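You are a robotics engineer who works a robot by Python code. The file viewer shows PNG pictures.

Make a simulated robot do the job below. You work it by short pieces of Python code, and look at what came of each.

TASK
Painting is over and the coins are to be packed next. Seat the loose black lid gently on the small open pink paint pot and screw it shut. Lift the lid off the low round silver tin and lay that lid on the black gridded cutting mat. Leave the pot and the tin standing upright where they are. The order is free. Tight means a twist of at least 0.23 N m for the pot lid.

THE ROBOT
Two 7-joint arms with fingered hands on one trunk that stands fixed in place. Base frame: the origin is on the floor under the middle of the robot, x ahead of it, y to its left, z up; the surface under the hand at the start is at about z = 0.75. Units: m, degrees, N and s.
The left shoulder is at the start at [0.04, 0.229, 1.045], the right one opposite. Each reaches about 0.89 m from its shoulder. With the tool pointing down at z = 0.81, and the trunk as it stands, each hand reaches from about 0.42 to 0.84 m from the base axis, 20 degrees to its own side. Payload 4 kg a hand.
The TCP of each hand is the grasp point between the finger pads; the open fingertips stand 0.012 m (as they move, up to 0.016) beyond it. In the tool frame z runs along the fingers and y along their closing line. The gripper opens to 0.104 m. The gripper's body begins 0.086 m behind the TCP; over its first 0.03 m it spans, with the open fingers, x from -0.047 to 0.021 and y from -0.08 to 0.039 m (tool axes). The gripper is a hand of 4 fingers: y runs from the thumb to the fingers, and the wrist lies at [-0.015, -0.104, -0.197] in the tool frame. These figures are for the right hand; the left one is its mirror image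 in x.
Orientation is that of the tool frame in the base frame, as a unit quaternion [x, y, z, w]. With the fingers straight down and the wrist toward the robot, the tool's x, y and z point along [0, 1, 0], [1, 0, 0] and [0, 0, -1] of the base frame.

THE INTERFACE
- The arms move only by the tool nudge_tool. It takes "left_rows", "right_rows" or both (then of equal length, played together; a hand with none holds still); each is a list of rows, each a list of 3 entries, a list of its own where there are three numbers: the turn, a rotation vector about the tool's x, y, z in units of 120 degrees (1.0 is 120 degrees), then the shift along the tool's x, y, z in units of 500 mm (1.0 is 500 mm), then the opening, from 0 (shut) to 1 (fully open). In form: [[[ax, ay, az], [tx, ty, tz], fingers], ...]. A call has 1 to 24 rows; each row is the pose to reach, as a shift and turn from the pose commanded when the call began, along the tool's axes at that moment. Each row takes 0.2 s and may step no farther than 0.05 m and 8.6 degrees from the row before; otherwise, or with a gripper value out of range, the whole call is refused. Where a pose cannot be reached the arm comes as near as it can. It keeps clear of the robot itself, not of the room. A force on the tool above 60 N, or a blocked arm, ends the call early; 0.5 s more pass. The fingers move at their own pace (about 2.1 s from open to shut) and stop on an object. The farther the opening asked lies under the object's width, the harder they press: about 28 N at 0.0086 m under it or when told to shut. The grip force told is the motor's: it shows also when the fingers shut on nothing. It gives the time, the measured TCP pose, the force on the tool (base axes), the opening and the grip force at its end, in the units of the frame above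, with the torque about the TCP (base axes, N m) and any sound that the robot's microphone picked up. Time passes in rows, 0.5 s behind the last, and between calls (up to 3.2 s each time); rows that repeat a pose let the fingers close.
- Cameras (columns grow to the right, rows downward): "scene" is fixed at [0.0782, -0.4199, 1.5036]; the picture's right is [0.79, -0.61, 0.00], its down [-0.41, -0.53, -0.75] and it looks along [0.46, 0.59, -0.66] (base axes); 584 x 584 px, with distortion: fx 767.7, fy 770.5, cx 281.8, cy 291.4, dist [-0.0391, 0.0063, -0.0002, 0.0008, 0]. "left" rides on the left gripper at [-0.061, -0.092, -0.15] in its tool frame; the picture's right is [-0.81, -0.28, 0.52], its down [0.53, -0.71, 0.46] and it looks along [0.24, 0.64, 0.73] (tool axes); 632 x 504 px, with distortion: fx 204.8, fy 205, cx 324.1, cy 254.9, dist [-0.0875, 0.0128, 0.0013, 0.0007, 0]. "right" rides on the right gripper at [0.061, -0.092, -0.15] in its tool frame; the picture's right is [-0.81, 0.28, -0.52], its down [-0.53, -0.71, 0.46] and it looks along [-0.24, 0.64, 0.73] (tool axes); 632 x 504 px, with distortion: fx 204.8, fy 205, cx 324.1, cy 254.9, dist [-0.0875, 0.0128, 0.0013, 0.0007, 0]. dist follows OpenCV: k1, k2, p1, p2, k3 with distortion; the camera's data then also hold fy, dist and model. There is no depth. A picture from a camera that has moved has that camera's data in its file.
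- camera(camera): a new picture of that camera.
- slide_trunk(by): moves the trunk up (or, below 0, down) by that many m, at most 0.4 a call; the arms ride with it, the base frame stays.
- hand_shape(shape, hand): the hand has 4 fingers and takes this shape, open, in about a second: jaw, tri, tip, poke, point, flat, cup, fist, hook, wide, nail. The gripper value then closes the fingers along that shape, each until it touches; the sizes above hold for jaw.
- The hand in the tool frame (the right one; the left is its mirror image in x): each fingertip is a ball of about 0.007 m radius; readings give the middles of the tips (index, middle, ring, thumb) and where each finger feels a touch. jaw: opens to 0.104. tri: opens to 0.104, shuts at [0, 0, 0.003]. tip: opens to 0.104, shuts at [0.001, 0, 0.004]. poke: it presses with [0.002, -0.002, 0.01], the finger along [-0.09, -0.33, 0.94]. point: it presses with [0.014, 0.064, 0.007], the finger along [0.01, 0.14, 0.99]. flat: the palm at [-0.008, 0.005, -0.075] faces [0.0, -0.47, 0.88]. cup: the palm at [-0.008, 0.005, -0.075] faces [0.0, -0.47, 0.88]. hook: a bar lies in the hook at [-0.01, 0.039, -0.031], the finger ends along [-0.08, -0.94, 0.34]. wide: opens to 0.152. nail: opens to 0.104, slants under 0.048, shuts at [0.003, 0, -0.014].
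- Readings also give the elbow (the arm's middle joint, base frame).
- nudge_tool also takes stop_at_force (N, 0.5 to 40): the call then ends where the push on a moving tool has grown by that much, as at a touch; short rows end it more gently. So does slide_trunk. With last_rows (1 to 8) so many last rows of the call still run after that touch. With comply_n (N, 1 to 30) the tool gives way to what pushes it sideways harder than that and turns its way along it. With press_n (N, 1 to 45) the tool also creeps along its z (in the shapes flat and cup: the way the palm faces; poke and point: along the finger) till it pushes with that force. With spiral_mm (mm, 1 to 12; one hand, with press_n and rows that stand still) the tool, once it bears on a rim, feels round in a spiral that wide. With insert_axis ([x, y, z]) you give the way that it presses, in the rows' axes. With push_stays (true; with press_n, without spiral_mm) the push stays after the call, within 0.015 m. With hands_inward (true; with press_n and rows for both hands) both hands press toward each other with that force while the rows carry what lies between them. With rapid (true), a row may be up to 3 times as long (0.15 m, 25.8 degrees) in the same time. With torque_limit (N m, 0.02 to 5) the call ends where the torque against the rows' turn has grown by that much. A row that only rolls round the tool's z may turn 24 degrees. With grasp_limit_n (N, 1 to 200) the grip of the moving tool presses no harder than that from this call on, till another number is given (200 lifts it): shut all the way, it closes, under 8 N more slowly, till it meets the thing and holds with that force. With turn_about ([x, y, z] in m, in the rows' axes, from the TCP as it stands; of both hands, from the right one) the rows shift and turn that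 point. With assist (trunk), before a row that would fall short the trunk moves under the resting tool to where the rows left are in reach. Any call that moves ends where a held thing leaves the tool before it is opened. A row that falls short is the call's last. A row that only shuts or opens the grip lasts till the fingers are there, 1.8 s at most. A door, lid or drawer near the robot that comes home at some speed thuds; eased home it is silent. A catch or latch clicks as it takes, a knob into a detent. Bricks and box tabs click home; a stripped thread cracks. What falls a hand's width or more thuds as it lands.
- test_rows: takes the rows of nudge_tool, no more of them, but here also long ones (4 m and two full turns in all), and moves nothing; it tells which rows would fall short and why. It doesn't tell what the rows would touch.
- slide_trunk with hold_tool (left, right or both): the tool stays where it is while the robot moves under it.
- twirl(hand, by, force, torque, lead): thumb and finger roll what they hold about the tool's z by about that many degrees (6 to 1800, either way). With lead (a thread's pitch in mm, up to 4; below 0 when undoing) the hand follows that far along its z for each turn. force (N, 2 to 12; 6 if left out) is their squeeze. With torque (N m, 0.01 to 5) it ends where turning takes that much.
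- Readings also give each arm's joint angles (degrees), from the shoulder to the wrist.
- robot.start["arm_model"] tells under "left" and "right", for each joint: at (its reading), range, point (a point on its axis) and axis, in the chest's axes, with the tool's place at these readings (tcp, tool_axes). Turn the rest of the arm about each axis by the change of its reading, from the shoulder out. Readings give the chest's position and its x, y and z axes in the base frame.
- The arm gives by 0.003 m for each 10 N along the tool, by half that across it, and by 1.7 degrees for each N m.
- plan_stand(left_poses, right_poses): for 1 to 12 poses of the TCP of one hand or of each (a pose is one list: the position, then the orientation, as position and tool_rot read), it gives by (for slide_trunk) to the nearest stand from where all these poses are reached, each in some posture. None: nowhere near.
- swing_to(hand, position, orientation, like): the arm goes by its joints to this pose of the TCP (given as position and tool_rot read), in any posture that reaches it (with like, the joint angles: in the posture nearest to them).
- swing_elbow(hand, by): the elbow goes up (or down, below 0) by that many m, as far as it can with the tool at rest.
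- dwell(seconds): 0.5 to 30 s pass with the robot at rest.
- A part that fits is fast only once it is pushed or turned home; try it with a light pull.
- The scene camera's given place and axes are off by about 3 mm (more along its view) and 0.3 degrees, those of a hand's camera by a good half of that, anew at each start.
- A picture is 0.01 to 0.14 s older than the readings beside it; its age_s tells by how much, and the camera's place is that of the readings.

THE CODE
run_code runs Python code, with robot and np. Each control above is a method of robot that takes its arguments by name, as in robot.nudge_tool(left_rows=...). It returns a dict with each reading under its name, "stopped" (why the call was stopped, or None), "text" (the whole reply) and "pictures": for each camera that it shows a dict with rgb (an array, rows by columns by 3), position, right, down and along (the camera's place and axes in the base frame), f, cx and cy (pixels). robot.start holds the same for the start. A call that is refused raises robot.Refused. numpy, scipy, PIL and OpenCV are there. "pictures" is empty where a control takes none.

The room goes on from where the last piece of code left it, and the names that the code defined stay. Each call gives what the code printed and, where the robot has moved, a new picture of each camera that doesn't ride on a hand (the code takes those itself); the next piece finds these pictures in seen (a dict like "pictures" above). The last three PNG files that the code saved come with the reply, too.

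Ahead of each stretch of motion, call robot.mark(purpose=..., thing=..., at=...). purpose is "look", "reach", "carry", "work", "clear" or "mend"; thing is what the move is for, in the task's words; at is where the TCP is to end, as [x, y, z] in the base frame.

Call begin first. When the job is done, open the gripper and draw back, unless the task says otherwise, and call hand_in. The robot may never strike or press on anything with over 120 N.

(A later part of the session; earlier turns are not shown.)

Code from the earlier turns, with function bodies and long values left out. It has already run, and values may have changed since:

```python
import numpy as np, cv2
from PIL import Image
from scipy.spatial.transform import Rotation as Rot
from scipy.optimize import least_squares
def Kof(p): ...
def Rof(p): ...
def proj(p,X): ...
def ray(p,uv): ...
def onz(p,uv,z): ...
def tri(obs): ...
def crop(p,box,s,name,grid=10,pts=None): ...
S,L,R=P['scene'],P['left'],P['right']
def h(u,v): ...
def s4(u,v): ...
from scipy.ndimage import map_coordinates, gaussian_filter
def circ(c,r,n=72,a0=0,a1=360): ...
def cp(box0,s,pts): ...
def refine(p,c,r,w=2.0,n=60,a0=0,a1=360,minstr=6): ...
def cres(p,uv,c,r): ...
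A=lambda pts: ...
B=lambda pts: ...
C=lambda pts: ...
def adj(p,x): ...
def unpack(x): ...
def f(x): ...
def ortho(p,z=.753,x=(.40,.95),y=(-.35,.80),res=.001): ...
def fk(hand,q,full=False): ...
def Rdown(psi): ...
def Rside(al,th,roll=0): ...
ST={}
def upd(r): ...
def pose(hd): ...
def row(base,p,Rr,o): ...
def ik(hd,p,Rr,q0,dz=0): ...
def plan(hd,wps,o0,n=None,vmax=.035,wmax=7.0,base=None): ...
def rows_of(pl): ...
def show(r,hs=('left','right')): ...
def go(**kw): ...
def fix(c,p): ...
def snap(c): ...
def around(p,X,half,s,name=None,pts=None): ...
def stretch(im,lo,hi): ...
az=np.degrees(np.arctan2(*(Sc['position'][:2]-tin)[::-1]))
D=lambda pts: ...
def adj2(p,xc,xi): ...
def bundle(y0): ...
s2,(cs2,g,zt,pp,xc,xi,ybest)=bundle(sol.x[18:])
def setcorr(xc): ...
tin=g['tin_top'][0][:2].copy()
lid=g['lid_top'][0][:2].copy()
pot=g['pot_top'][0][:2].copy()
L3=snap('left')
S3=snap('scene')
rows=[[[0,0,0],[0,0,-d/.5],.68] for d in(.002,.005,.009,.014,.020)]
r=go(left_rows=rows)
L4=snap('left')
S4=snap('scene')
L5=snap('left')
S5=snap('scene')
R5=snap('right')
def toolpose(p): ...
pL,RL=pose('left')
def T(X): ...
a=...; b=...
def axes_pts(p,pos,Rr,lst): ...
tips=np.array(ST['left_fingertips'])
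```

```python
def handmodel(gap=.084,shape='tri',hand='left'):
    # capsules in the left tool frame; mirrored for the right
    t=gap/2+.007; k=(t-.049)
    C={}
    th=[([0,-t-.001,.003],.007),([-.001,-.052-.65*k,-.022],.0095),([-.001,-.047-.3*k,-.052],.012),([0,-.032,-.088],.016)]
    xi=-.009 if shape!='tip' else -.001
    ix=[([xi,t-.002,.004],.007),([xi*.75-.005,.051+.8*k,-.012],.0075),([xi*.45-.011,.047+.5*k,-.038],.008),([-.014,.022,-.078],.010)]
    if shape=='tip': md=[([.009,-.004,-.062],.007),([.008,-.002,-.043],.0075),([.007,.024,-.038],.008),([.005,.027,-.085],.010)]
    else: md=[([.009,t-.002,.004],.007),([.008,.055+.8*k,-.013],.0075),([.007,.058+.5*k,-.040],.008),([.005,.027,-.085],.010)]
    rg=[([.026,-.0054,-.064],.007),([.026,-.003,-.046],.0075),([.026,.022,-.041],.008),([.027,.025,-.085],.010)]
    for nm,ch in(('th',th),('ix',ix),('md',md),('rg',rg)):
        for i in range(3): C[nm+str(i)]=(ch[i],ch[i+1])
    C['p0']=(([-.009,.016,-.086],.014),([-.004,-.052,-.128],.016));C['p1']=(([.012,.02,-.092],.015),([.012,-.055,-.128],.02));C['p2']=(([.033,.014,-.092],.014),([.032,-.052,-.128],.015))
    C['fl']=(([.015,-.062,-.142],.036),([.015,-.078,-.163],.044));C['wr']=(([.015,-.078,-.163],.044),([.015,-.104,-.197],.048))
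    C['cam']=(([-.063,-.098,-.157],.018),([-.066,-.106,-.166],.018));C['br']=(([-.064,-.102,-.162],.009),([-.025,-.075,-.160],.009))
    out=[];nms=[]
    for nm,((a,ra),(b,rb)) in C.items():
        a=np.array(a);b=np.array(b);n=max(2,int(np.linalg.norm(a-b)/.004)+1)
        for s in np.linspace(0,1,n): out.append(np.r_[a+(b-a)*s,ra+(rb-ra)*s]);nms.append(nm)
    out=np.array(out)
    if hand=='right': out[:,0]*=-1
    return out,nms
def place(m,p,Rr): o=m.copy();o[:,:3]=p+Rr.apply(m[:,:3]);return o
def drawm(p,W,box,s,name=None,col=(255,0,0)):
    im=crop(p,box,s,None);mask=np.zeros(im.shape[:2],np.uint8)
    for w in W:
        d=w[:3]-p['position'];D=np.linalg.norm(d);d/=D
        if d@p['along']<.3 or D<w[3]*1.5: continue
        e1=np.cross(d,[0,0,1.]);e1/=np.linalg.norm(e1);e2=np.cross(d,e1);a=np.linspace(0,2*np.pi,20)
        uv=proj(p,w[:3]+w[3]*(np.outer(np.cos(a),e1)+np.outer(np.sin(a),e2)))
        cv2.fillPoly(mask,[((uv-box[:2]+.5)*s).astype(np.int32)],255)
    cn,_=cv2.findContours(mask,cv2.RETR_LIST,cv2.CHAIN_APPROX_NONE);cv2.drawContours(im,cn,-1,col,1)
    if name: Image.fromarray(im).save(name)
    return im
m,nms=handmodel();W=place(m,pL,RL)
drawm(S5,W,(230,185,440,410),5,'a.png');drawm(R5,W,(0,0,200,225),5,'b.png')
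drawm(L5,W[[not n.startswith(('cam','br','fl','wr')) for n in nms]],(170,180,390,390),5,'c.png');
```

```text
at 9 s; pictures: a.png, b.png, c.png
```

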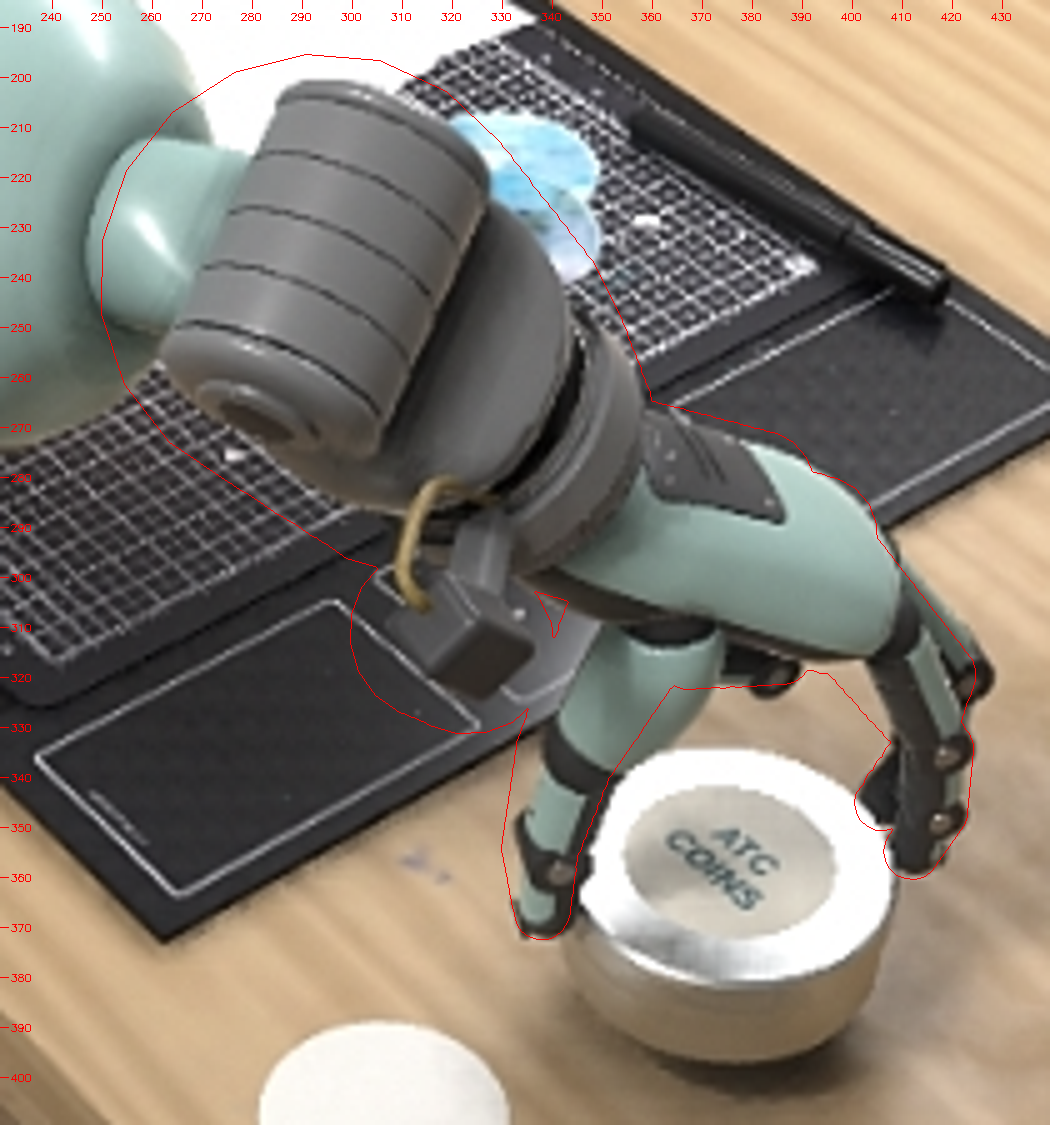

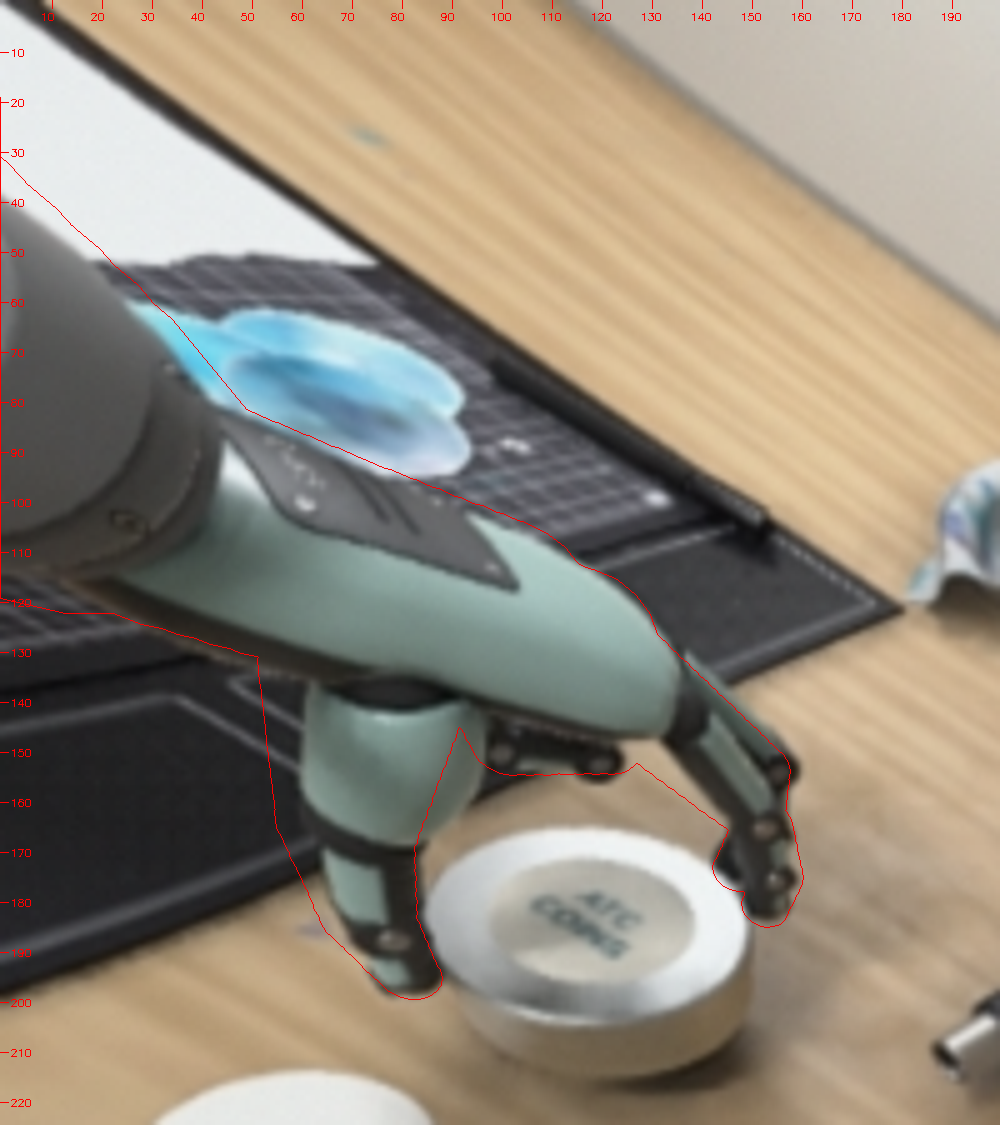

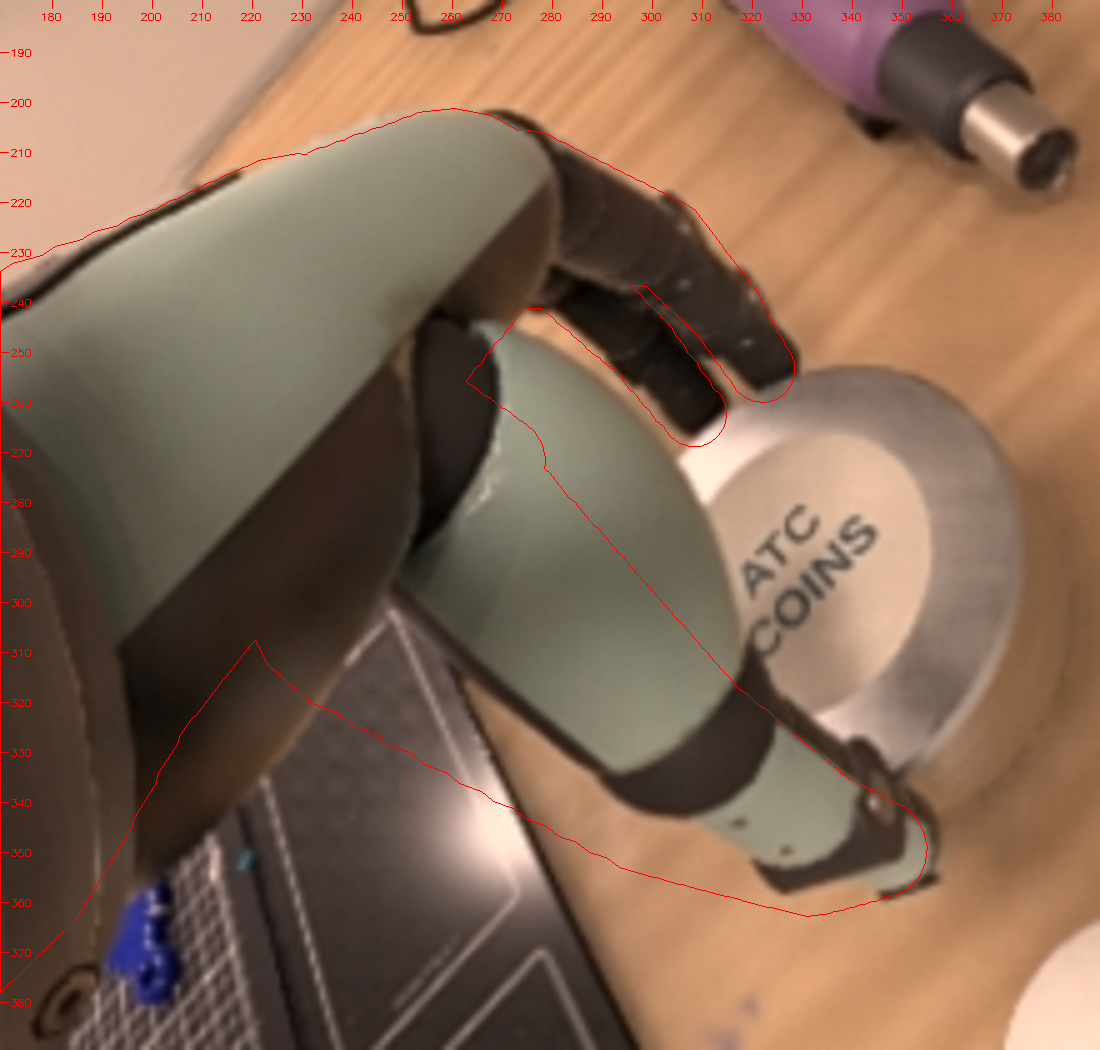

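```python
def handmodel(gap=.084,shape='tri',hand='left'):
    t=gap/2+.007; k=(t-.049)
    C={}
    th=[([0,-t-.001,.003],.007),([-.001,-.049-.62*k,-.021],.009),([-.001,-.040-.3*k,-.050],.0115),([-.001,-.026,-.078],.016)]
    xi=-.009 if shape!='tip' else -.001
    ix=[([xi,t-.002,.004],.007),([xi*.75-.005,.050+.8*k,-.012],.0075),([xi*.45-.011,.046+.5*k,-.038],.008),([-.014,.022,-.078],.010)]
    if shape=='tip': md=[([.009,-.006,-.062],.007),([.008,-.004,-.043],.0075),([.007,.021,-.037],.008),([.005,.027,-.085],.010)]
    else: md=[([.009,t-.002,.004],.007),([.008,.055+.8*k,-.013],.0075),([.007,.060+.5*k,-.040],.008),([.005,.027,-.085],.010)]
    rg=[([.026,-.0054,-.064],.007),([.026,-.004,-.046],.0075),([.026,.019,-.040],.008),([.027,.025,-.085],.010)]
    for nm,ch in(('th',th),('ix',ix),('md',md),('rg',rg)):
        for i in range(3): C[nm+str(i)]=(ch[i],ch[i+1])
    C['p0']=(([-.009,.016,-.086],.014),([-.004,-.052,-.128],.016));C['p1']=(([.012,.02,-.092],.015),([.012,-.055,-.128],.02));C['p2']=(([.033,.014,-.090],.014),([.032,-.052,-.128],.015))
    C['fl']=(([.015,-.062,-.142],.034),([.015,-.078,-.163],.042));C['wr']=(([.015,-.078,-.163],.042),([.015,-.104,-.197],.046))
    C['cam']=(([-.062,-.095,-.154],.016),([-.065,-.103,-.163],.016));C['br']=(([-.064,-.102,-.162],.009),([-.025,-.075,-.160],.009))
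    out=[];nms=[]
    for nm,((a,ra),(b,rb)) in C.items():
        a=np.array(a);b=np.array(b);n=max(2,int(np.linalg.norm(a-b)/.004)+1)
        for s in np.linspace(0,1,n): out.append(np.r_[a+(b-a)*s,ra+(rb-ra)*s]);nms.append(nm)
    out=np.array(out)
    if hand=='right': out[:,0]*=-1
    return out,np.array(nms)
ZT=.753
def dcyl(W,c,r,z0,z1):
    dr=np.linalg.norm(W[:,:2]-c,axis=1)-r;dz=np.maximum(z0-W[:,2],W[:,2]-z1)
    return np.where((dr>0)|(dz>0),np.hypot(np.maximum(dr,0),np.maximum(dz,0)),np.maximum(dr,dz))-W[:,3]
def dseg(W,a,b,r):
    a,b=np.array(a),np.array(b);t=np.clip((W[:,:3]-a)@(b-a)/((b-a)@(b-a)),0,1)
    return np.linalg.norm(W[:,:3]-a-t[:,None]*(b-a),axis=1)-r-W[:,3]
def dbox(W,lo,hi): return np.linalg.norm(np.maximum(0,np.maximum(np.array(lo)-W[:,:3],W[:,:3]-np.array(hi))),axis=1)-W[:,3]
def dd(A,B,nA,nB):
    D=np.linalg.norm(A[:,None,:3]-B[None,:,:3],axis=2)-A[:,3:4]-B[:,3];i,j=np.unravel_index(D.argmin(),D.shape);return round(D[i,j]*1000,1),str(nA[i]),str(nB[j])
def mn(d,n): return round(float(d.min())*1000,1),str(n[d.argmin()])
tinc=np.array([.5803,.0394])
def holdpose(c,beta,th,u0,h0,v0=0,roll=0):
    Rr=Rside(beta+180,th,roll);u=np.array([np.cos(np.radians(beta)),np.sin(np.radians(beta)),0])
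    tipmid=np.r_[c,ZT+h0]+u0*u
    return tipmid-Rr.apply([0,v0-.0015,.0035]),Rr
def toppose(c,psi,tilt,z,dx=0):
    Rr=Rdown(psi)*Rot.from_euler('y',tilt,degrees=True)
    return np.r_[c,z]-Rr.apply([dx,-.0015,.0035]),Rr
def report(beta,th,u0,h0,psi,tilt,dx=0,gap=.077,zt_=.777):
    mh,nh=handmodel(gap,'tip','right');mt,nt=handmodel(.084,'tri','left')
    H=place(mh,*holdpose(tinc,beta,th,u0,h0));Tt=place(mt,*toppose(tinc,psi,tilt,zt_,dx))
    big=np.isin(nh,['cam','br','fl','wr','p0','p1','p2'])
    print((beta,th,u0,h0,psi,tilt,dx),'table',mn((H[:,2]-H[:,3]-ZT)[~np.isin(nh,['th0','ix0'])],nh[~np.isin(nh,['th0','ix0'])]),'skirt',mn(dcyl(H,tinc,.043,.771,.783),nh),'body',mn(dcyl(H,tinc,.041,ZT,.78)[~np.isin(nh,['th0','ix0'])],nh[~np.isin(nh,['th0','ix0'])]),'pot',mn(dcyl(H,pot,.025,ZT,.808),nh),'blid',mn(dcyl(H,lid,.0235,ZT,.764),nh),'gun',mn(dseg(H,[.62,-.061,.777],[.7,-.076,.78],.014),nh),'fing',dd(H[~big],Tt,nh[~big],nt),'big',dd(H[big],Tt,nh[big],nt))
print(toppose(tinc,-45,-15,.777)[1].as_matrix())
for th in(32,36,40):
  for psi,tilt in((-45,0),(-45,-15),(-52,-15),(-38,-15),(-45,15)):
    report(-143,th,.011,.0095,psi,tilt)
for be in(-125,-130,-135,-140,-150): report(be,36,.011,.0095,be+98,-12)
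```

```text
[[ 0.683   0.7071 -0.183 ]
 [ 0.683  -0.7071 -0.183 ]
 [-0.2588  0.     -0.9659]]
(-143, 32, 0.011, 0.0095, -45, 0, 0) table (5.3, 'ix1') skirt (-0.5, 'th0') body (3.7, 'md1') pot (7.9, 'p0') blid (23.0, 'ix2') gun (35.9, 'th0') fing (np.float64(3.0), 'ix0', 'th0') big (np.float64(41.1), 'p2', 'th2')
(-143, 32, 0.011, 0.0095, -45, -15, 0) table (5.3, 'ix1') skirt (-0.5, 'th0') body (3.7, 'md1') pot (7.9, 'p0') blid (23.0, 'ix2') gun (35.9, 'th0') fing (np.float64(3.0), 'ix0', 'th0') big (np.float64(58.6), 'p2', 'th2')
(-143, 32, 0.011, 0.0095, -52, -15, 0) table (5.3, 'ix1') skirt (-0.5, 'th0') body (3.7, 'md1') pot (7.9, 'p0') blid (23.0, 'ix2') gun (35.9, 'th0') fing (np.float64(1.7), 'th0', 'ix0') big (np.float64(62.5), 'p2', 'th2')
(-143, 32, 0.011, 0.0095, -38, -15, 0) table (5.3, 'ix1') skirt (-0.5, 'th0') body (3.7, 'md1') pot (7.9, 'p0') blid (23.0, 'ix2') gun (35.9, 'th0') fing (np.float64(1.1), 'ix0', 'th0') big (np.float64(54.5), 'p2', 'th2')
(-143, 32, 0.011, 0.0095, -45, 15, 0) table (5.3, 'ix1') skirt (-0.5, 'th0') body (3.7, 'md1') pot (7.9, 'p0') blid (23.0, 'ix2') gun (35.9, 'th0') fing (np.float64(1.6), 'th0', 'ix0') big (np.float64(20.3), 'p2', 'th2')
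(-143, 36, 0.011, 0.0095, -45, 0, 0) table (6.5, 'ix1') skirt (-0.9, 'th0') body (4.8, 'md1') pot (11.9, 'cam') blid (28.6, 'ix2') gun (35.8, 'th0') fing (np.float64(2.9), 'ix0', 'th0') big (np.float64(34.9), 'p2', 'th2')
(-143, 36, 0.011, 0.0095, -45, -15, 0) table (6.5, 'ix1') skirt (-0.9, 'th0') body (4.8, 'md1') pot (11.9, 'cam') blid (28.6, 'ix2') gun (35.8, 'th0') fing (np.float64(3.0), 'ix0', 'th0') big (np.float64(53.5), 'p2', 'th2')
(-143, 36, 0.011, 0.0095, -52, -15, 0) table (6.5, 'ix1') skirt (-0.9, 'th0') body (4.8, 'md1') pot (11.9, 'cam') blid (28.6, 'ix2') gun (35.8, 'th0') fing (np.float64(1.1), 'th0', 'ix0') big (np.float64(57.0), 'p2', 'th2')
(-143, 36, 0.011, 0.0095, -38, -15, 0) table (6.5, 'ix1') skirt (-0.9, 'th0') body (4.8, 'md1') pot (11.9, 'cam') blid (28.6, 'ix2') gun (35.8, 'th0') fing (np.float64(0.6), 'ix0', 'th0') big (np.float64(49.5), 'p2', 'th2')
(-143, 36, 0.011, 0.0095, -45, 15, 0) table (6.5, 'ix1') skirt (-0.9, 'th0') body (4.8, 'md1') pot (11.9, 'cam') blid (28.6, 'ix2') gun (35.8, 'th0') fing (np.float64(1.5), 'th0', 'ix0') big (np.float64(13.9), 'p2', 'th2')
(-143, 40, 0.011, 0.0095, -45, 0, 0) table (7.6, 'ix1') skirt (-1.3, 'th0') body (4.6, 'th1') pot (9.9, 'cam') blid (34.0, 'ix2') gun (35.8, 'th0') fing (np.float64(2.7), 'ix0', 'th0') big (np.float64(28.6), 'p2', 'th2')
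(-143, 40, 0.011, 0.0095, -45, -15, 0) table (7.6, 'ix1') skirt (-1.3, 'th0') body (4.6, 'th1') pot (9.9, 'cam') blid (34.0, 'ix2') gun (35.8, 'th0') fing (np.float64(2.7), 'ix0', 'th0') big (np.float64(48.0), 'p2', 'th2')
(-143, 40, 0.011, 0.0095, -52, -15, 0) table (7.6, 'ix1') skirt (-1.3, 'th0') body (4.6, 'th1') pot (9.9, 'cam') blid (34.0, 'ix2') gun (35.8, 'th0') fing (np.float64(0.6), 'th0', 'ix0') big (np.float64(51.4), 'p2', 'th2')
(-143, 40, 0.011, 0.0095, -38, -15, 0) table (7.6, 'ix1') skirt (-1.3, 'th0') body (4.6, 'th1') pot (9.9, 'cam') blid (34.0, 'ix2') gun (35.8, 'th0') fing (np.float64(0.1), 'ix0', 'th0') big (np.float64(44.3), 'p2', 'th2')
(-143, 40, 0.011, 0.0095, -45, 15, 0) table (7.6, 'ix1') skirt (-1.3, 'th0') body (4.6, 'th1') pot (9.9, 'cam') blid (34.0, 'ix2') gun (35.8, 'th0') fing (np.float64(1.5), 'th0', 'ix0') big (np.float64(7.4), 'p2', 'th2')
(-125, 36, 0.011, 0.0095, -27, -12, 0) table (6.5, 'ix1') skirt (-0.9, 'th0') body (4.8, 'md1') pot (7.4, 'p0') blid (22.1, 'ix2') gun (27.7, 'th1') fing (np.float64(3.0), 'ix0', 'th0') big (np.float64(50.1), 'p2', 'th2')
(-130, 36, 0.011, 0.0095, -32, -12, 0) table (6.5, 'ix1') skirt (-0.9, 'th0') body (4.8, 'md1') pot (8.4, 'p0') blid (23.3, 'ix2') gun (30.0, 'th1') fing (np.float64(3.0), 'ix0', 'th0') big (np.float64(50.1), 'p2', 'th2')
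(-135, 36, 0.011, 0.0095, -37, -12, 0) table (6.5, 'ix1') skirt (-0.9, 'th0') body (4.8, 'md1') pot (7.1, 'cam') blid (25.0, 'ix2') gun (32.0, 'th0') fing (np.float64(3.0), 'ix0', 'th0') big (np.float64(50.1), 'p2', 'th2')
(-140, 36, 0.011, 0.0095, -42, -12, 0) table (6.5, 'ix1') skirt (-0.9, 'th0') body (4.8, 'md1') pot (8.8, 'cam') blid (27.1, 'ix2') gun (34.2, 'th0') fing (np.float64(3.0), 'ix0', 'th0') big (np.float64(50.1), 'p2', 'th2')
(-150, 36, 0.011, 0.0095, -52, -12, 0) table (6.5, 'ix1') skirt (-0.9, 'th0') body (4.8, 'md1') pot (20.9, 'fl') blid (32.5, 'th2') gun (40.1, 'th0') fing (np.float64(3.0), 'ix0', 'th0') big (np.float64(50.1), 'p2', 'th2')
at 9 s; pictures: none, as the robot has not moved
```

```python
def holdpose(c,beta,th,u0,h0,v0=0,roll=180):
    Rr=Rside(beta+180,th,roll);u=np.array([np.cos(np.radians(beta)),np.sin(np.radians(beta)),0])
    tipmid=np.r_[c,ZT+h0]+u0*u
    return tipmid-Rr.apply([0,v0-.0015,.0035]),Rr
def dd(A,B,nA,nB):
    D=np.linalg.norm(A[:,None,:3]-B[None,:,:3],axis=2)-A[:,3:4]-B[:,3];i,j=np.unravel_index(D.argmin(),D.shape);return round(float(D[i,j])*1000,1),str(nA[i]),str(nB[j])
for th in(32,36,40):
  for psi,tilt in((-45,0),(-45,-15),(-38,-15)):
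    report(-143,th,.013,.0095,psi,tilt)
for be in(-118,-125,-130,-135,-140,-150): report(be,36,.013,.0095,be+100,-12)
for u0 in(.008,.012,.016,.02): report(-140,35,u0,.009,-40,-12)
```

```text
(-143, 32, 0.013, 0.0095, -45, 0, 0) table (2.5, 'rg1') skirt (-0.3, 'th0') body (5.4, 'ix1') pot (29.0, 'rg2') blid (6.1, 'p2') gun (34.2, 'ix0') fing (1.9, 'th0', 'th0') big (22.1, 'cam', 'cam')
(-143, 32, 0.013, 0.0095, -45, -15, 0) table (2.5, 'rg1') skirt (-0.3, 'th0') body (5.4, 'ix1') pot (29.0, 'rg2') blid (6.1, 'p2') gun (34.2, 'ix0') fing (2.0, 'th0', 'th0') big (62.2, 'cam', 'cam')
(-143, 32, 0.013, 0.0095, -38, -15, 0) table (2.5, 'rg1') skirt (-0.3, 'th0') body (5.4, 'ix1') pot (29.0, 'rg2') blid (6.1, 'p2') gun (34.2, 'ix0') fing (-1.8, 'th0', 'th0') big (53.4, 'cam', 'cam')
(-143, 36, 0.013, 0.0095, -45, 0, 0) table (6.0, 'rg1') skirt (-0.7, 'th0') body (4.9, 'md1') pot (29.6, 'rg2') blid (12.8, 'p2') gun (34.3, 'ix0') fing (1.6, 'th0', 'th0') big (10.7, 'cam', 'cam')
(-143, 36, 0.013, 0.0095, -45, -15, 0) table (6.0, 'rg1') skirt (-0.7, 'th0') body (4.9, 'md1') pot (29.6, 'rg2') blid (12.8, 'p2') gun (34.3, 'ix0') fing (1.7, 'th0', 'th0') big (50.4, 'cam', 'cam')
(-143, 36, 0.013, 0.0095, -38, -15, 0) table (6.0, 'rg1') skirt (-0.7, 'th0') body (4.9, 'md1') pot (29.6, 'rg2') blid (12.8, 'p2') gun (34.3, 'ix0') fing (-2.4, 'th0', 'th0') big (41.6, 'cam', 'cam')
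(-143, 40, 0.013, 0.0095, -45, 0, 0) table (9.5, 'rg1') skirt (-1.0, 'th0') body (4.2, 'md1') pot (30.4, 'rg2') blid (17.8, 'rg0') gun (34.4, 'ix0') fing (1.2, 'th0', 'th0') big (-0.2, 'cam', 'cam')
(-143, 40, 0.013, 0.0095, -45, -15, 0) table (9.5, 'rg1') skirt (-1.0, 'th0') body (4.2, 'md1') pot (30.4, 'rg2') blid (17.8, 'rg0') gun (34.4, 'ix0') fing (1.3, 'th0', 'th0') big (38.6, 'cam', 'cam')
(-143, 40, 0.013, 0.0095, -38, -15, 0) table (9.5, 'rg1') skirt (-1.0, 'th0') body (4.2, 'md1') pot (30.4, 'rg2') blid (17.8, 'rg0') gun (34.4, 'ix0') fing (-3.1, 'th0', 'th0') big (29.9, 'cam', 'cam')
(-118, 36, 0.013, 0.0095, -18, -12, 0) table (6.0, 'rg1') skirt (-0.7, 'th0') body (4.9, 'md1') pot (2.0, 'p2') blid (25.9, 'p2') gun (29.0, 'ix1') fing (0.5, 'th0', 'th0') big (39.9, 'cam', 'cam')
(-125, 36, 0.013, 0.0095, -25, -12, 0) table (6.0, 'rg1') skirt (-0.7, 'th0') body (4.9, 'md1') pot (7.1, 'p2') blid (19.4, 'rg0') gun (29.9, 'ix1') fing (0.5, 'th0', 'th0') big (39.9, 'cam', 'cam')
(-130, 36, 0.013, 0.0095, -30, -12, 0) table (6.0, 'rg1') skirt (-0.7, 'th0') body (4.9, 'md1') pot (13.1, 'p2') blid (16.0, 'rg0') gun (30.9, 'ix1') fing (0.5, 'th0', 'th0') big (39.9, 'cam', 'cam')
(-135, 36, 0.013, 0.0095, -35, -12, 0) table (6.0, 'rg1') skirt (-0.7, 'th0') body (4.9, 'md1') pot (19.0, 'rg2') blid (14.0, 'rg0') gun (32.1, 'ix1') fing (0.5, 'th0', 'th0') big (39.9, 'cam', 'cam')
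(-140, 36, 0.013, 0.0095, -40, -12, 0) table (6.0, 'rg1') skirt (-0.7, 'th0') body (4.9, 'md1') pot (25.3, 'rg2') blid (12.8, 'p2') gun (33.4, 'ix1') fing (0.5, 'th0', 'th0') big (39.9, 'cam', 'cam')
(-150, 36, 0.013, 0.0095, -50, -12, 0) table (6.0, 'rg1') skirt (-0.7, 'th0') body (4.9, 'md1') pot (40.7, 'rg2') blid (11.1, 'rg2') gun (36.9, 'ix0') fing (0.5, 'th0', 'th0') big (39.9, 'cam', 'cam')
(-140, 35, 0.008, 0.009, -40, -12, 0) table (4.7, 'rg1') skirt (-2.2, 'th0') body (0.3, 'md1') pot (27.3, 'rg2') blid (10.7, 'p2') gun (34.3, 'ix1') fing (-2.3, 'th0', 'th0') big (39.0, 'cam', 'cam')
(-140, 35, 0.012, 0.009, -40, -12, 0) table (4.7, 'rg1') skirt (-0.7, 'th0') body (4.1, 'md1') pot (25.5, 'rg2') blid (10.6, 'p2') gun (33.5, 'ix1') fing (0.3, 'th0', 'th0') big (42.3, 'cam', 'cam')
(-140, 35, 0.016, 0.009, -40, -12, 0) table (4.7, 'rg1') skirt (0.8, 'th0') body (6.4, 'ix1') pot (23.8, 'rg2') blid (10.0, 'rg0') gun (33.0, 'ix0') fing (2.9, 'th0', 'th0') big (45.6, 'cam', 'cam')
(-140, 35, 0.02, 0.009, -40, -12, 0) table (4.7, 'rg1') skirt (2.2, 'ix0') body (8.4, 'ix1') pot (22.4, 'rg2') blid (7.6, 'rg0') gun (32.5, 'ix0') fing (5.6, 'th0', 'th0') big (49.1, 'cam', 'cam')
at 9 s; pictures: none, as the robot has not moved
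```

```python
pLtop=np.array([.5804,.0394,.7828]);RLtop=Rdown(-40)
pH,RH=holdpose(tinc+[-.0005,0],-135,34,.014,.0095)
print(pH,RH.as_matrix())
mt,nt=handmodel(.084,'tri','left');Tt=place(mt,pLtop,RLtop)
def clear(p,Rr,gap,shape='tip'):
    mh,nh=handmodel(gap,shape,'right');H=place(mh,p,Rr)
    return dict(table=mn(H[:,2]-H[:,3]-ZT,nh),skirt=mn(dcyl(H,tinc,.043,.771,.783),nh),pot=mn(dcyl(H,pot,.025,ZT,.808),nh),blid=mn(dcyl(H,lid,.0235,ZT,.764),nh),gun=mn(dseg(H,[.62,-.061,.777],[.7,-.076,.78],.014),nh),hand=dd(H,Tt,nh,nt))
print(clear(pH,RH,.076))
for d in(0,.02,.04,.06,.08,.1,.13): print(d,clear(pH+RH.apply([0,0,-d]),RH,.102))
bl,br=pose('left'),pose('right')
pre=pH+RH.apply([0,0,-.11])
r=robot.test_rows(left_rows=[row(bl,pLtop,RLtop,.68)]*3,right_rows=[row(br,pre,RH,1),row(br,pH+RH.apply([0,0,-.04]),RH,1),row(br,pH,RH,1)]);print(r['text'])
q,e=ik('right',pH,RH,np.array(ST['right_joint angles']));print(q.round(0),e,fk('right',q,True)[2])
print(np.degrees((br[1].inv()*RH).magnitude()))
```

```text
[0.5689 0.0264 0.7645] [[ 0.3954  0.7071  0.5862]
 [ 0.3954 -0.7071  0.5862]
 [ 0.829   0.     -0.5592]]
{'table': (2.8, 'th0'), 'skirt': (-0.4, 'ix0'), 'pot': (17.9, 'rg2'), 'blid': (10.9, 'rg0'), 'gun': (32.2, 'ix1'), 'hand': (2.5, 'ix0', 'ix0')}
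0 {'table': (2.8, 'th0'), 'skirt': (4.6, 'md1'), 'pot': (17.9, 'rg2'), 'blid': (10.9, 'rg0'), 'gun': (23.2, 'ix1'), 'hand': (5.3, 'ix0', 'ix0')}
0.02 {'table': (14.0, 'th0'), 'skirt': (14.5, 'ix0'), 'pot': (10.4, 'rg2'), 'blid': (10.8, 'rg0'), 'gun': (20.5, 'ix0'), 'hand': (13.3, 'ix0', 'ix0')}
0.04 {'table': (25.1, 'th0'), 'skirt': (23.8, 'ix0'), 'pot': (8.8, 'rg2'), 'blid': (18.3, 'rg1'), 'gun': (21.9, 'ix0'), 'hand': (26.3, 'ix0', 'ix0')}
0.06 {'table': (36.3, 'th0'), 'skirt': (37.3, 'ix0'), 'pot': (12.3, 'rg2'), 'blid': (28.6, 'rg1'), 'gun': (29.5, 'ix0'), 'hand': (40.9, 'ix0', 'ix1')}
0.08 {'table': (47.5, 'th0'), 'skirt': (53.4, 'ix0'), 'pot': (15.5, 'ix1'), 'blid': (40.4, 'rg1'), 'gun': (42.7, 'ix0'), 'hand': (55.6, 'ix0', 'ix1')}
0.1 {'table': (58.7, 'th0'), 'skirt': (70.8, 'ix0'), 'pot': (10.7, 'ix0'), 'blid': (51.7, 'th0'), 'gun': (58.8, 'ix0'), 'hand': (71.0, 'ix0', 'ix1')}
0.13 {'table': (75.5, 'th0'), 'skirt': (98.1, 'ix0'), 'pot': (20.7, 'ix0'), 'blid': (66.7, 'th0'), 'gun': (85.4, 'ix0'), 'hand': (93.4, 'th0', 'cam')}
every row is in reach
left fingertips at the last pose, as now bent (base frame): [[0.61, 0.002, 0.779], [0.621, 0.016, 0.779], [0.592, 0.062, 0.848], [0.541, 0.072, 0.78]]
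right fingertips at the last pose, as now bent (base frame): [[0.612, -0.01, 0.77], [0.607, -0.017, 0.755], [0.598, -0.026, 0.743], [0.527, 0.07, 0.765]]
[ 30.  14. -56. 112. -19. -80. 124.] 0.007550554811277424 [[ 0.0407 -0.1578  1.0447]
 [ 0.0407 -0.2288  1.0447]
 [ 0.0915 -0.2537  0.9582]
 [ 0.2278 -0.2871  0.7598]
 [ 0.2843 -0.2003  0.78  ]
 [ 0.3605 -0.0213  0.8702]
 [ 0.4097 -0.019   0.8457]]
70.88697540005764
at 9 s; pictures: scene
```

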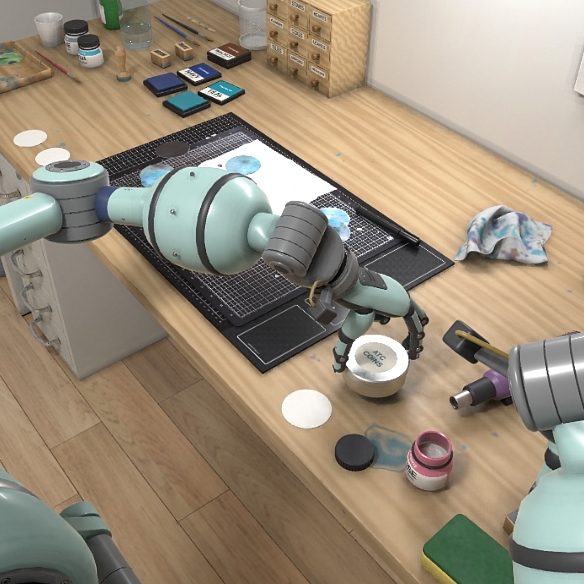

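```python
robot.mark(purpose='mend',thing='low round silver tin, which came up with its lid',at=[.5804,.0394,.7828])
rows=[[[0,0,a/120],[0,0,d/.5],.68] for a,d in((4,.002),(11,.006),(18,.011),(22,.015),(23,.018),(23,.0202))]
r=go(left_rows=rows);show(r,['left'])
pH,RH=holdpose(tinc+[-.0005,0],-138,34,.014,.0095)
pLtop,RLtop=pose('left');Tt=place(mt,pLtop,RLtop)
robot.mark(purpose='reach',thing='body of the low round silver tin, to hold it down',at=[float(v) for v in pH])
r=upd(robot.hand_shape(shape='tip',hand='right'));show(r,['right'])
w1=pH+RH.apply([0,-.025,-.12])+[0,0,.03];w2=pH+RH.apply([0,-.006,-.055])+[0,0,.004]
pl=plan('right',[(w1,RH,1),(w2,RH,1)],1)
for p,Rr,o in pl[0]:
    c=clear(p,Rr,.102);print(p,c['pot'],c['hand'],c['table'])
```

```text
t 10.4 stopped None
left [0.5802, 0.0384, 0.7842] psi -42.8 z [ 0.0026 -0.001  -1.    ] F [-0.2, 0.5, 1.2] M [-0.06, -0.06, -0.02] gap 0.083 grip 10.3
   tips [[-0.0094, 0.0467, 0.0042], [0.0087, 0.0464, 0.0037], [0.0267, -0.0045, -0.066], [-0.0009, -0.0497, 0.0033]] q [71.5, 32.4, -74.0, 99.1, 60.8, -63.0, 23.0] elb [0.3345, 0.3898, 0.9501]
   left_touch [[-0.0079, 0.0426, 0.0056], [0.008, 0.043, 0.0067], None, [-0.0019, -0.0436, 0.0026]]
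   left joints allow a turn about the tool's z of [110.0, -170.0]
t 11.4 stopped None
right [0.488, -0.2778, 0.9868] psi -0.0 z [-0.0014 -0.0042 -1.    ] F [1.4, 0.4, 0.0] M [-0.03, -0.01, -0.02] gap 0.0977 grip 0.1
   tips [[-0.0004, 0.0582, 0.002], [-0.0087, -0.0043, -0.0418], [-0.0251, -0.0077, -0.0519], [0.0005, -0.0585, 0.0018]] q [67.0, 53.8, -30.9, 123.8, 65.0, -109.7, 47.9] elb [0.2495, -0.4959, 0.9812]
   left_touch [[-0.0082, 0.0422, 0.0047], [0.0083, 0.0416, 0.0059], None, [-0.0016, -0.0442, 0.0039]]
[ 0.4871 -0.2662  0.9864] (215.7, 'ix0') (290.6, 'ix0', 'p0') (222.7, 'th0')
[ 0.4851 -0.239   0.984 ] (200.9, 'ix0') (268.5, 'ix0', 'p0') (218.8, 'th0')
[ 0.483  -0.2059  0.9786] (183.2, 'ix0') (236.6, 'th0', 'cam') (211.8, 'th0')
[ 0.4813 -0.1753  0.9706] (166.8, 'ix0') (200.9, 'th0', 'cam') (202.7, 'th0')
[ 0.48   -0.1469  0.9605] (151.3, 'ix0') (167.6, 'th0', 'cam') (191.8, 'th0')
[ 0.479  -0.121   0.9484] (136.7, 'ix0') (137.1, 'th0', 'cam') (179.5, 'th0')
[ 0.4784 -0.0974  0.9347] (122.7, 'ix0') (110.2, 'th0', 'cam') (166.1, 'th0')
[ 0.4779 -0.0762  0.9197] (107.4, 'ix0') (87.9, 'th0', 'cam') (151.9, 'th0')
[ 0.4777 -0.0573  0.9036] (90.6, 'ix0') (71.9, 'th0', 'cam') (137.0, 'th0')
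[ 0.4776 -0.0408  0.8868] (72.9, 'ix0') (63.8, 'th0', 'cam') (121.9, 'th0')
[ 0.4776 -0.0267  0.8695] (56.4, 'ix0') (63.1, 'th0', 'cam') (106.7, 'th0')
[ 0.4818 -0.0149  0.8505] (42.0, 'ix0') (68.3, 'th0', 'cam') (88.9, 'th0')
[ 0.5047 -0.0055  0.8249] (30.5, 'ix0') (55.5, 'ix0', 'ix2') (63.2, 'th0')
[ 0.5243 -0.0005  0.8056] (27.1, 'ix1') (40.1, 'ix0', 'ix1') (43.9, 'th0')
[0.5303 0.0009 0.7992] (25.1, 'rg2') (35.7, 'ix0', 'ix1') (37.5, 'th0')
at 11 s; pictures: scene
```

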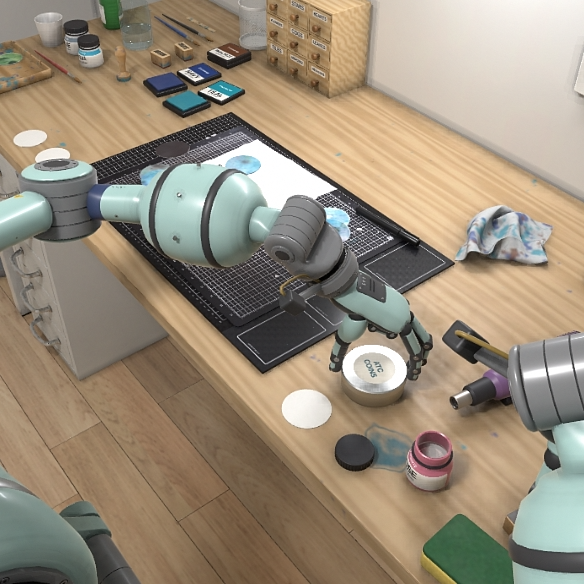

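```python
pl=plan('right',[(w1,RH,1),(w2,RH,1)],1,n=16)
r=go(right_rows=rows_of(pl));show(r)
CR=(w2.copy(),RH)
L6=snap('left');S6=snap('scene');R6=snap('right')
pR,RR=pose('right');mh,nh=handmodel(.102,'tip','right');H=place(mh,pR,RR)
drawm(S6,H,(250,310,450,520),5,'a.png')
drawm(L6,H[~np.isin(nh,['cam','br','fl','wr'])],(290,200,632,504),3,'b.png')
crop(R6,(220,170,470,420),4,'c.png',pts=[(proj(R6,circ(np.r_[tinc,z],rr)),(0,255,0)) for z,rr in((.782,.042),(.753,.0405))]);
```

```text
t 17.7 stopped None
left [0.5802, 0.0384, 0.7843] psi -42.7 z [ 0.0034 -0.0029 -1.    ] F [0.2, 0.1, 1.9] M [-0.03, -0.1, 0.01] gap 0.0854 grip 9.2
   tips [[-0.0084, 0.0467, 0.0034], [0.0087, 0.0464, 0.0037], [0.0262, -0.0035, -0.065], [0.0003, -0.0485, 0.0046]] q [71.9, 32.5, -74.5, 99.2, 61.0, -62.7, 23.3] elb [0.3329, 0.3874, 0.9531]
right [0.5284, 0.0008, 0.8024] psi -47.8 z [ 0.6117  0.5559 -0.5629] F [0.1, 0.7, -0.3] M [0.01, -0.01, 0.01] gap 0.0976 grip 0.0
   tips [[-0.0004, 0.0582, 0.002], [-0.0092, -0.0041, -0.0471], [-0.0255, -0.0066, -0.055], [-0.0007, -0.0597, 0.0018]] q [45.3, 23.1, -71.2, 123.8, -10.7, -96.2, 139.1] elb [0.2797, -0.3379, 0.8146]
   left_touch [[-0.0078, 0.0422, 0.0052], [0.0074, 0.0437, 0.0062], None, [-0.0011, -0.044, 0.0037]]
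   right joints allow a turn about the tool's z of [60.0, -210.0]
at 18 s; pictures: scene, a.png, b.png, c.png
```

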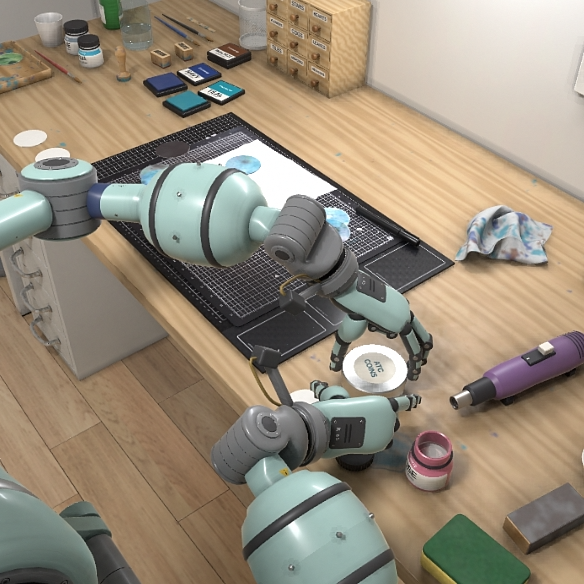

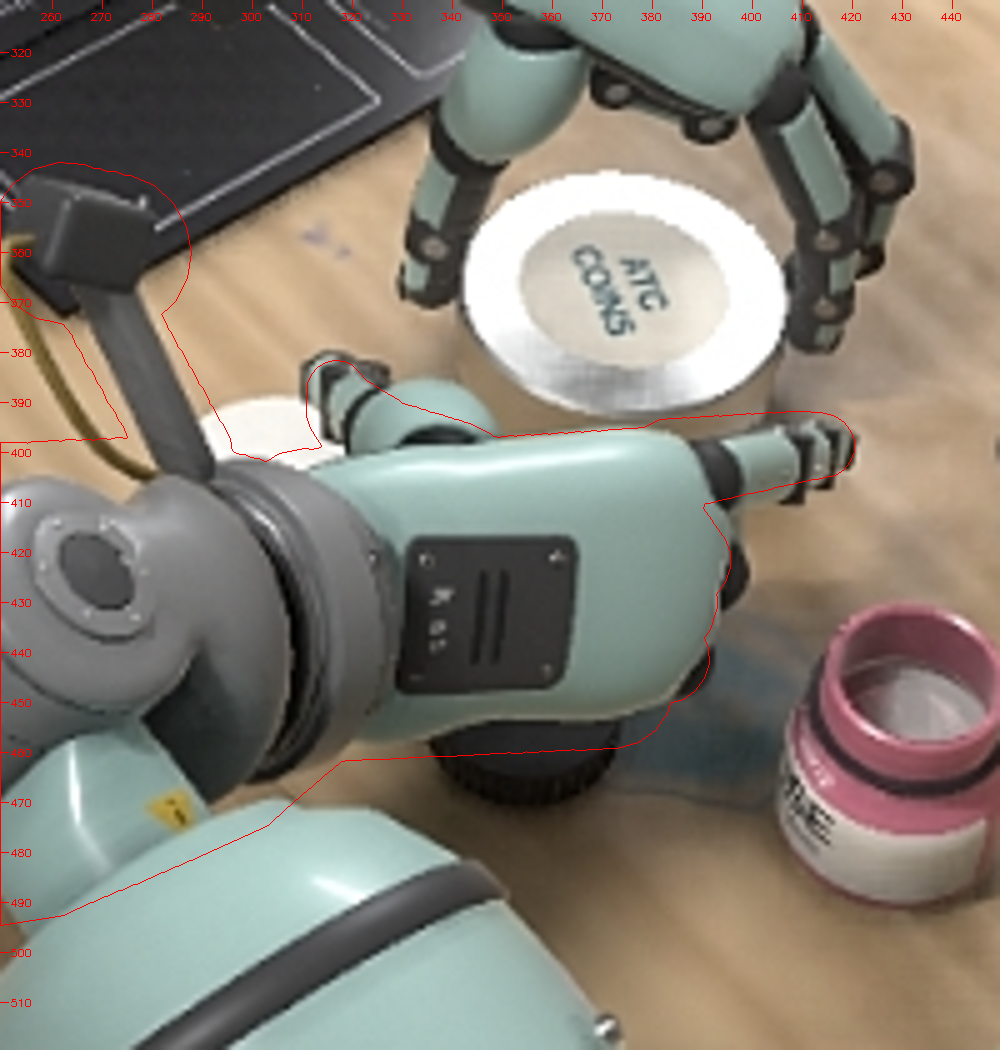

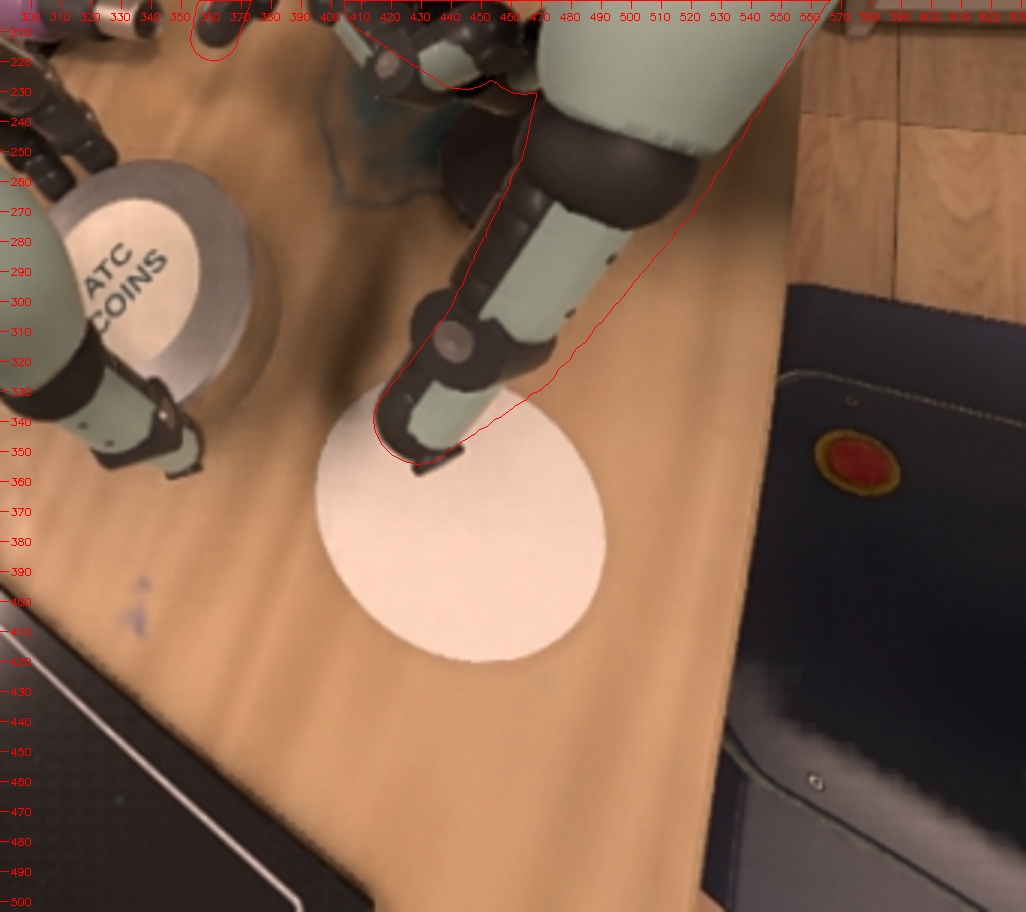

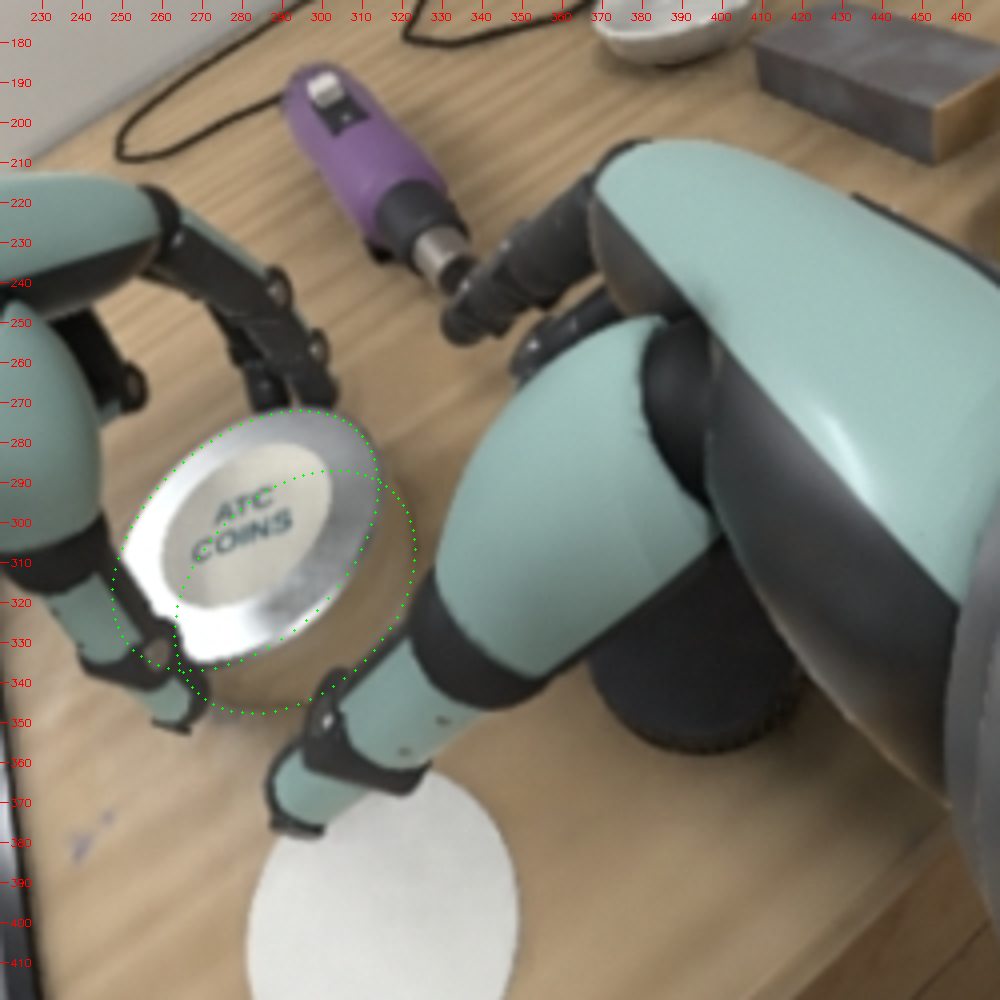

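```python
MOUNT={}
for c,p in(('left',L),('right',R)):
    p0=np.array(robot.start[c+'_position']);R0=Rot.from_quat(robot.start[c+'_tool_rot']).as_matrix()
    MOUNT[c]=(R0.T@Rof(p).T,R0.T@(p['position']-p0))
def tcp_of(p):
    Rm,t=MOUNT[p['name']];raw=p['raw'];Rt=Rof(raw).T@Rm.T
    return raw['position']-Rt@t,Rot.from_matrix(Rt)
R6b=snap('right');L6b=snap('left')
print(tcp_of(R6)[0],tcp_of(R6b)[0],tcp_of(L6)[0],tcp_of(L6b)[0],CR[0],(tcp_of(R6b)[1].inv()*RH).as_rotvec(degrees=True))
pR,RR=tcp_of(R6b)
def onplane(p,uv,pos,Rr,xv):
    o=Rr.inv().apply(p['position']-pos);d=Rr.inv().apply(ray(p,uv)[0]);return o+d*(xv-o[0])/d[0]
print('mid DIP hub',onplane(L6b,(419,222),pR,RR,-.002),'thumb IP hub',onplane(L6b,(441,313),pR,RR,.008))
H=place(mh,pR,RR)
crop(L6b,(320,100,520,270),6,'a.png',pts=[(proj(L6b,pR+RR.apply(np.array(ST['right_fingertips']))),(255,0,0))])
def fitc(views,c,r,fixz=False,**kw):
    E=[(p,refine(p,c,r,**dict(kw,**k))) for p,k in views]
    s=least_squares(lambda x:np.concatenate([cres(p,uv,np.r_[x[:2],c[2] if fixz else x[3]],x[2]) for p,uv in E]),np.r_[c[:2],r,c[2]],loss='soft_l1',f_scale=.3,x_scale=.001)
    return s.x,[len(e[1]) for e in E],np.std(s.fun).round(2)
c0=np.r_[tinc,.7825]
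print(fitc([(S6,{}),(R6b,dict(a0=-160,a1=100,n=40)),(L6b,dict(a0=-200,a1=-10,n=30))],c0,.0415,w=2.5))
for v in[(S6,{}),(R6b,dict(a0=-160,a1=100,n=40)),(L6b,dict(a0=-200,a1=-10,n=30))]: print(fitc([v],c0,.0415,fixz=True,w=2.5))
Image.fromarray(stretch(crop(R6b,(240,260,340,360),10,None),50,170)).save('b.png')
```

```text
[0.5317 0.0026 0.8019] [0.5317 0.0026 0.8018] [0.5802 0.0386 0.7816] [0.5802 0.0386 0.7817] [0.5303 0.0009 0.7992] [-0.1393  0.0333  0.1991]
mid DIP hub [-0.002   0.0009 -0.0353] thumb IP hub [ 0.008  -0.0538 -0.0224]
(array([0.5796, 0.0384, 0.0414, 0.7832]), [58, 38, 23], np.float64(0.69))
(array([0.5811, 0.0393, 0.0412, 0.7825]), [58], np.float64(0.51))
(array([0.5803, 0.0384, 0.0414, 0.7825]), [38], np.float64(0.54))
(array([0.5795, 0.0389, 0.042 , 0.7825]), [23], np.float64(0.82))
at 21 s; pictures: a.png, b.png
```

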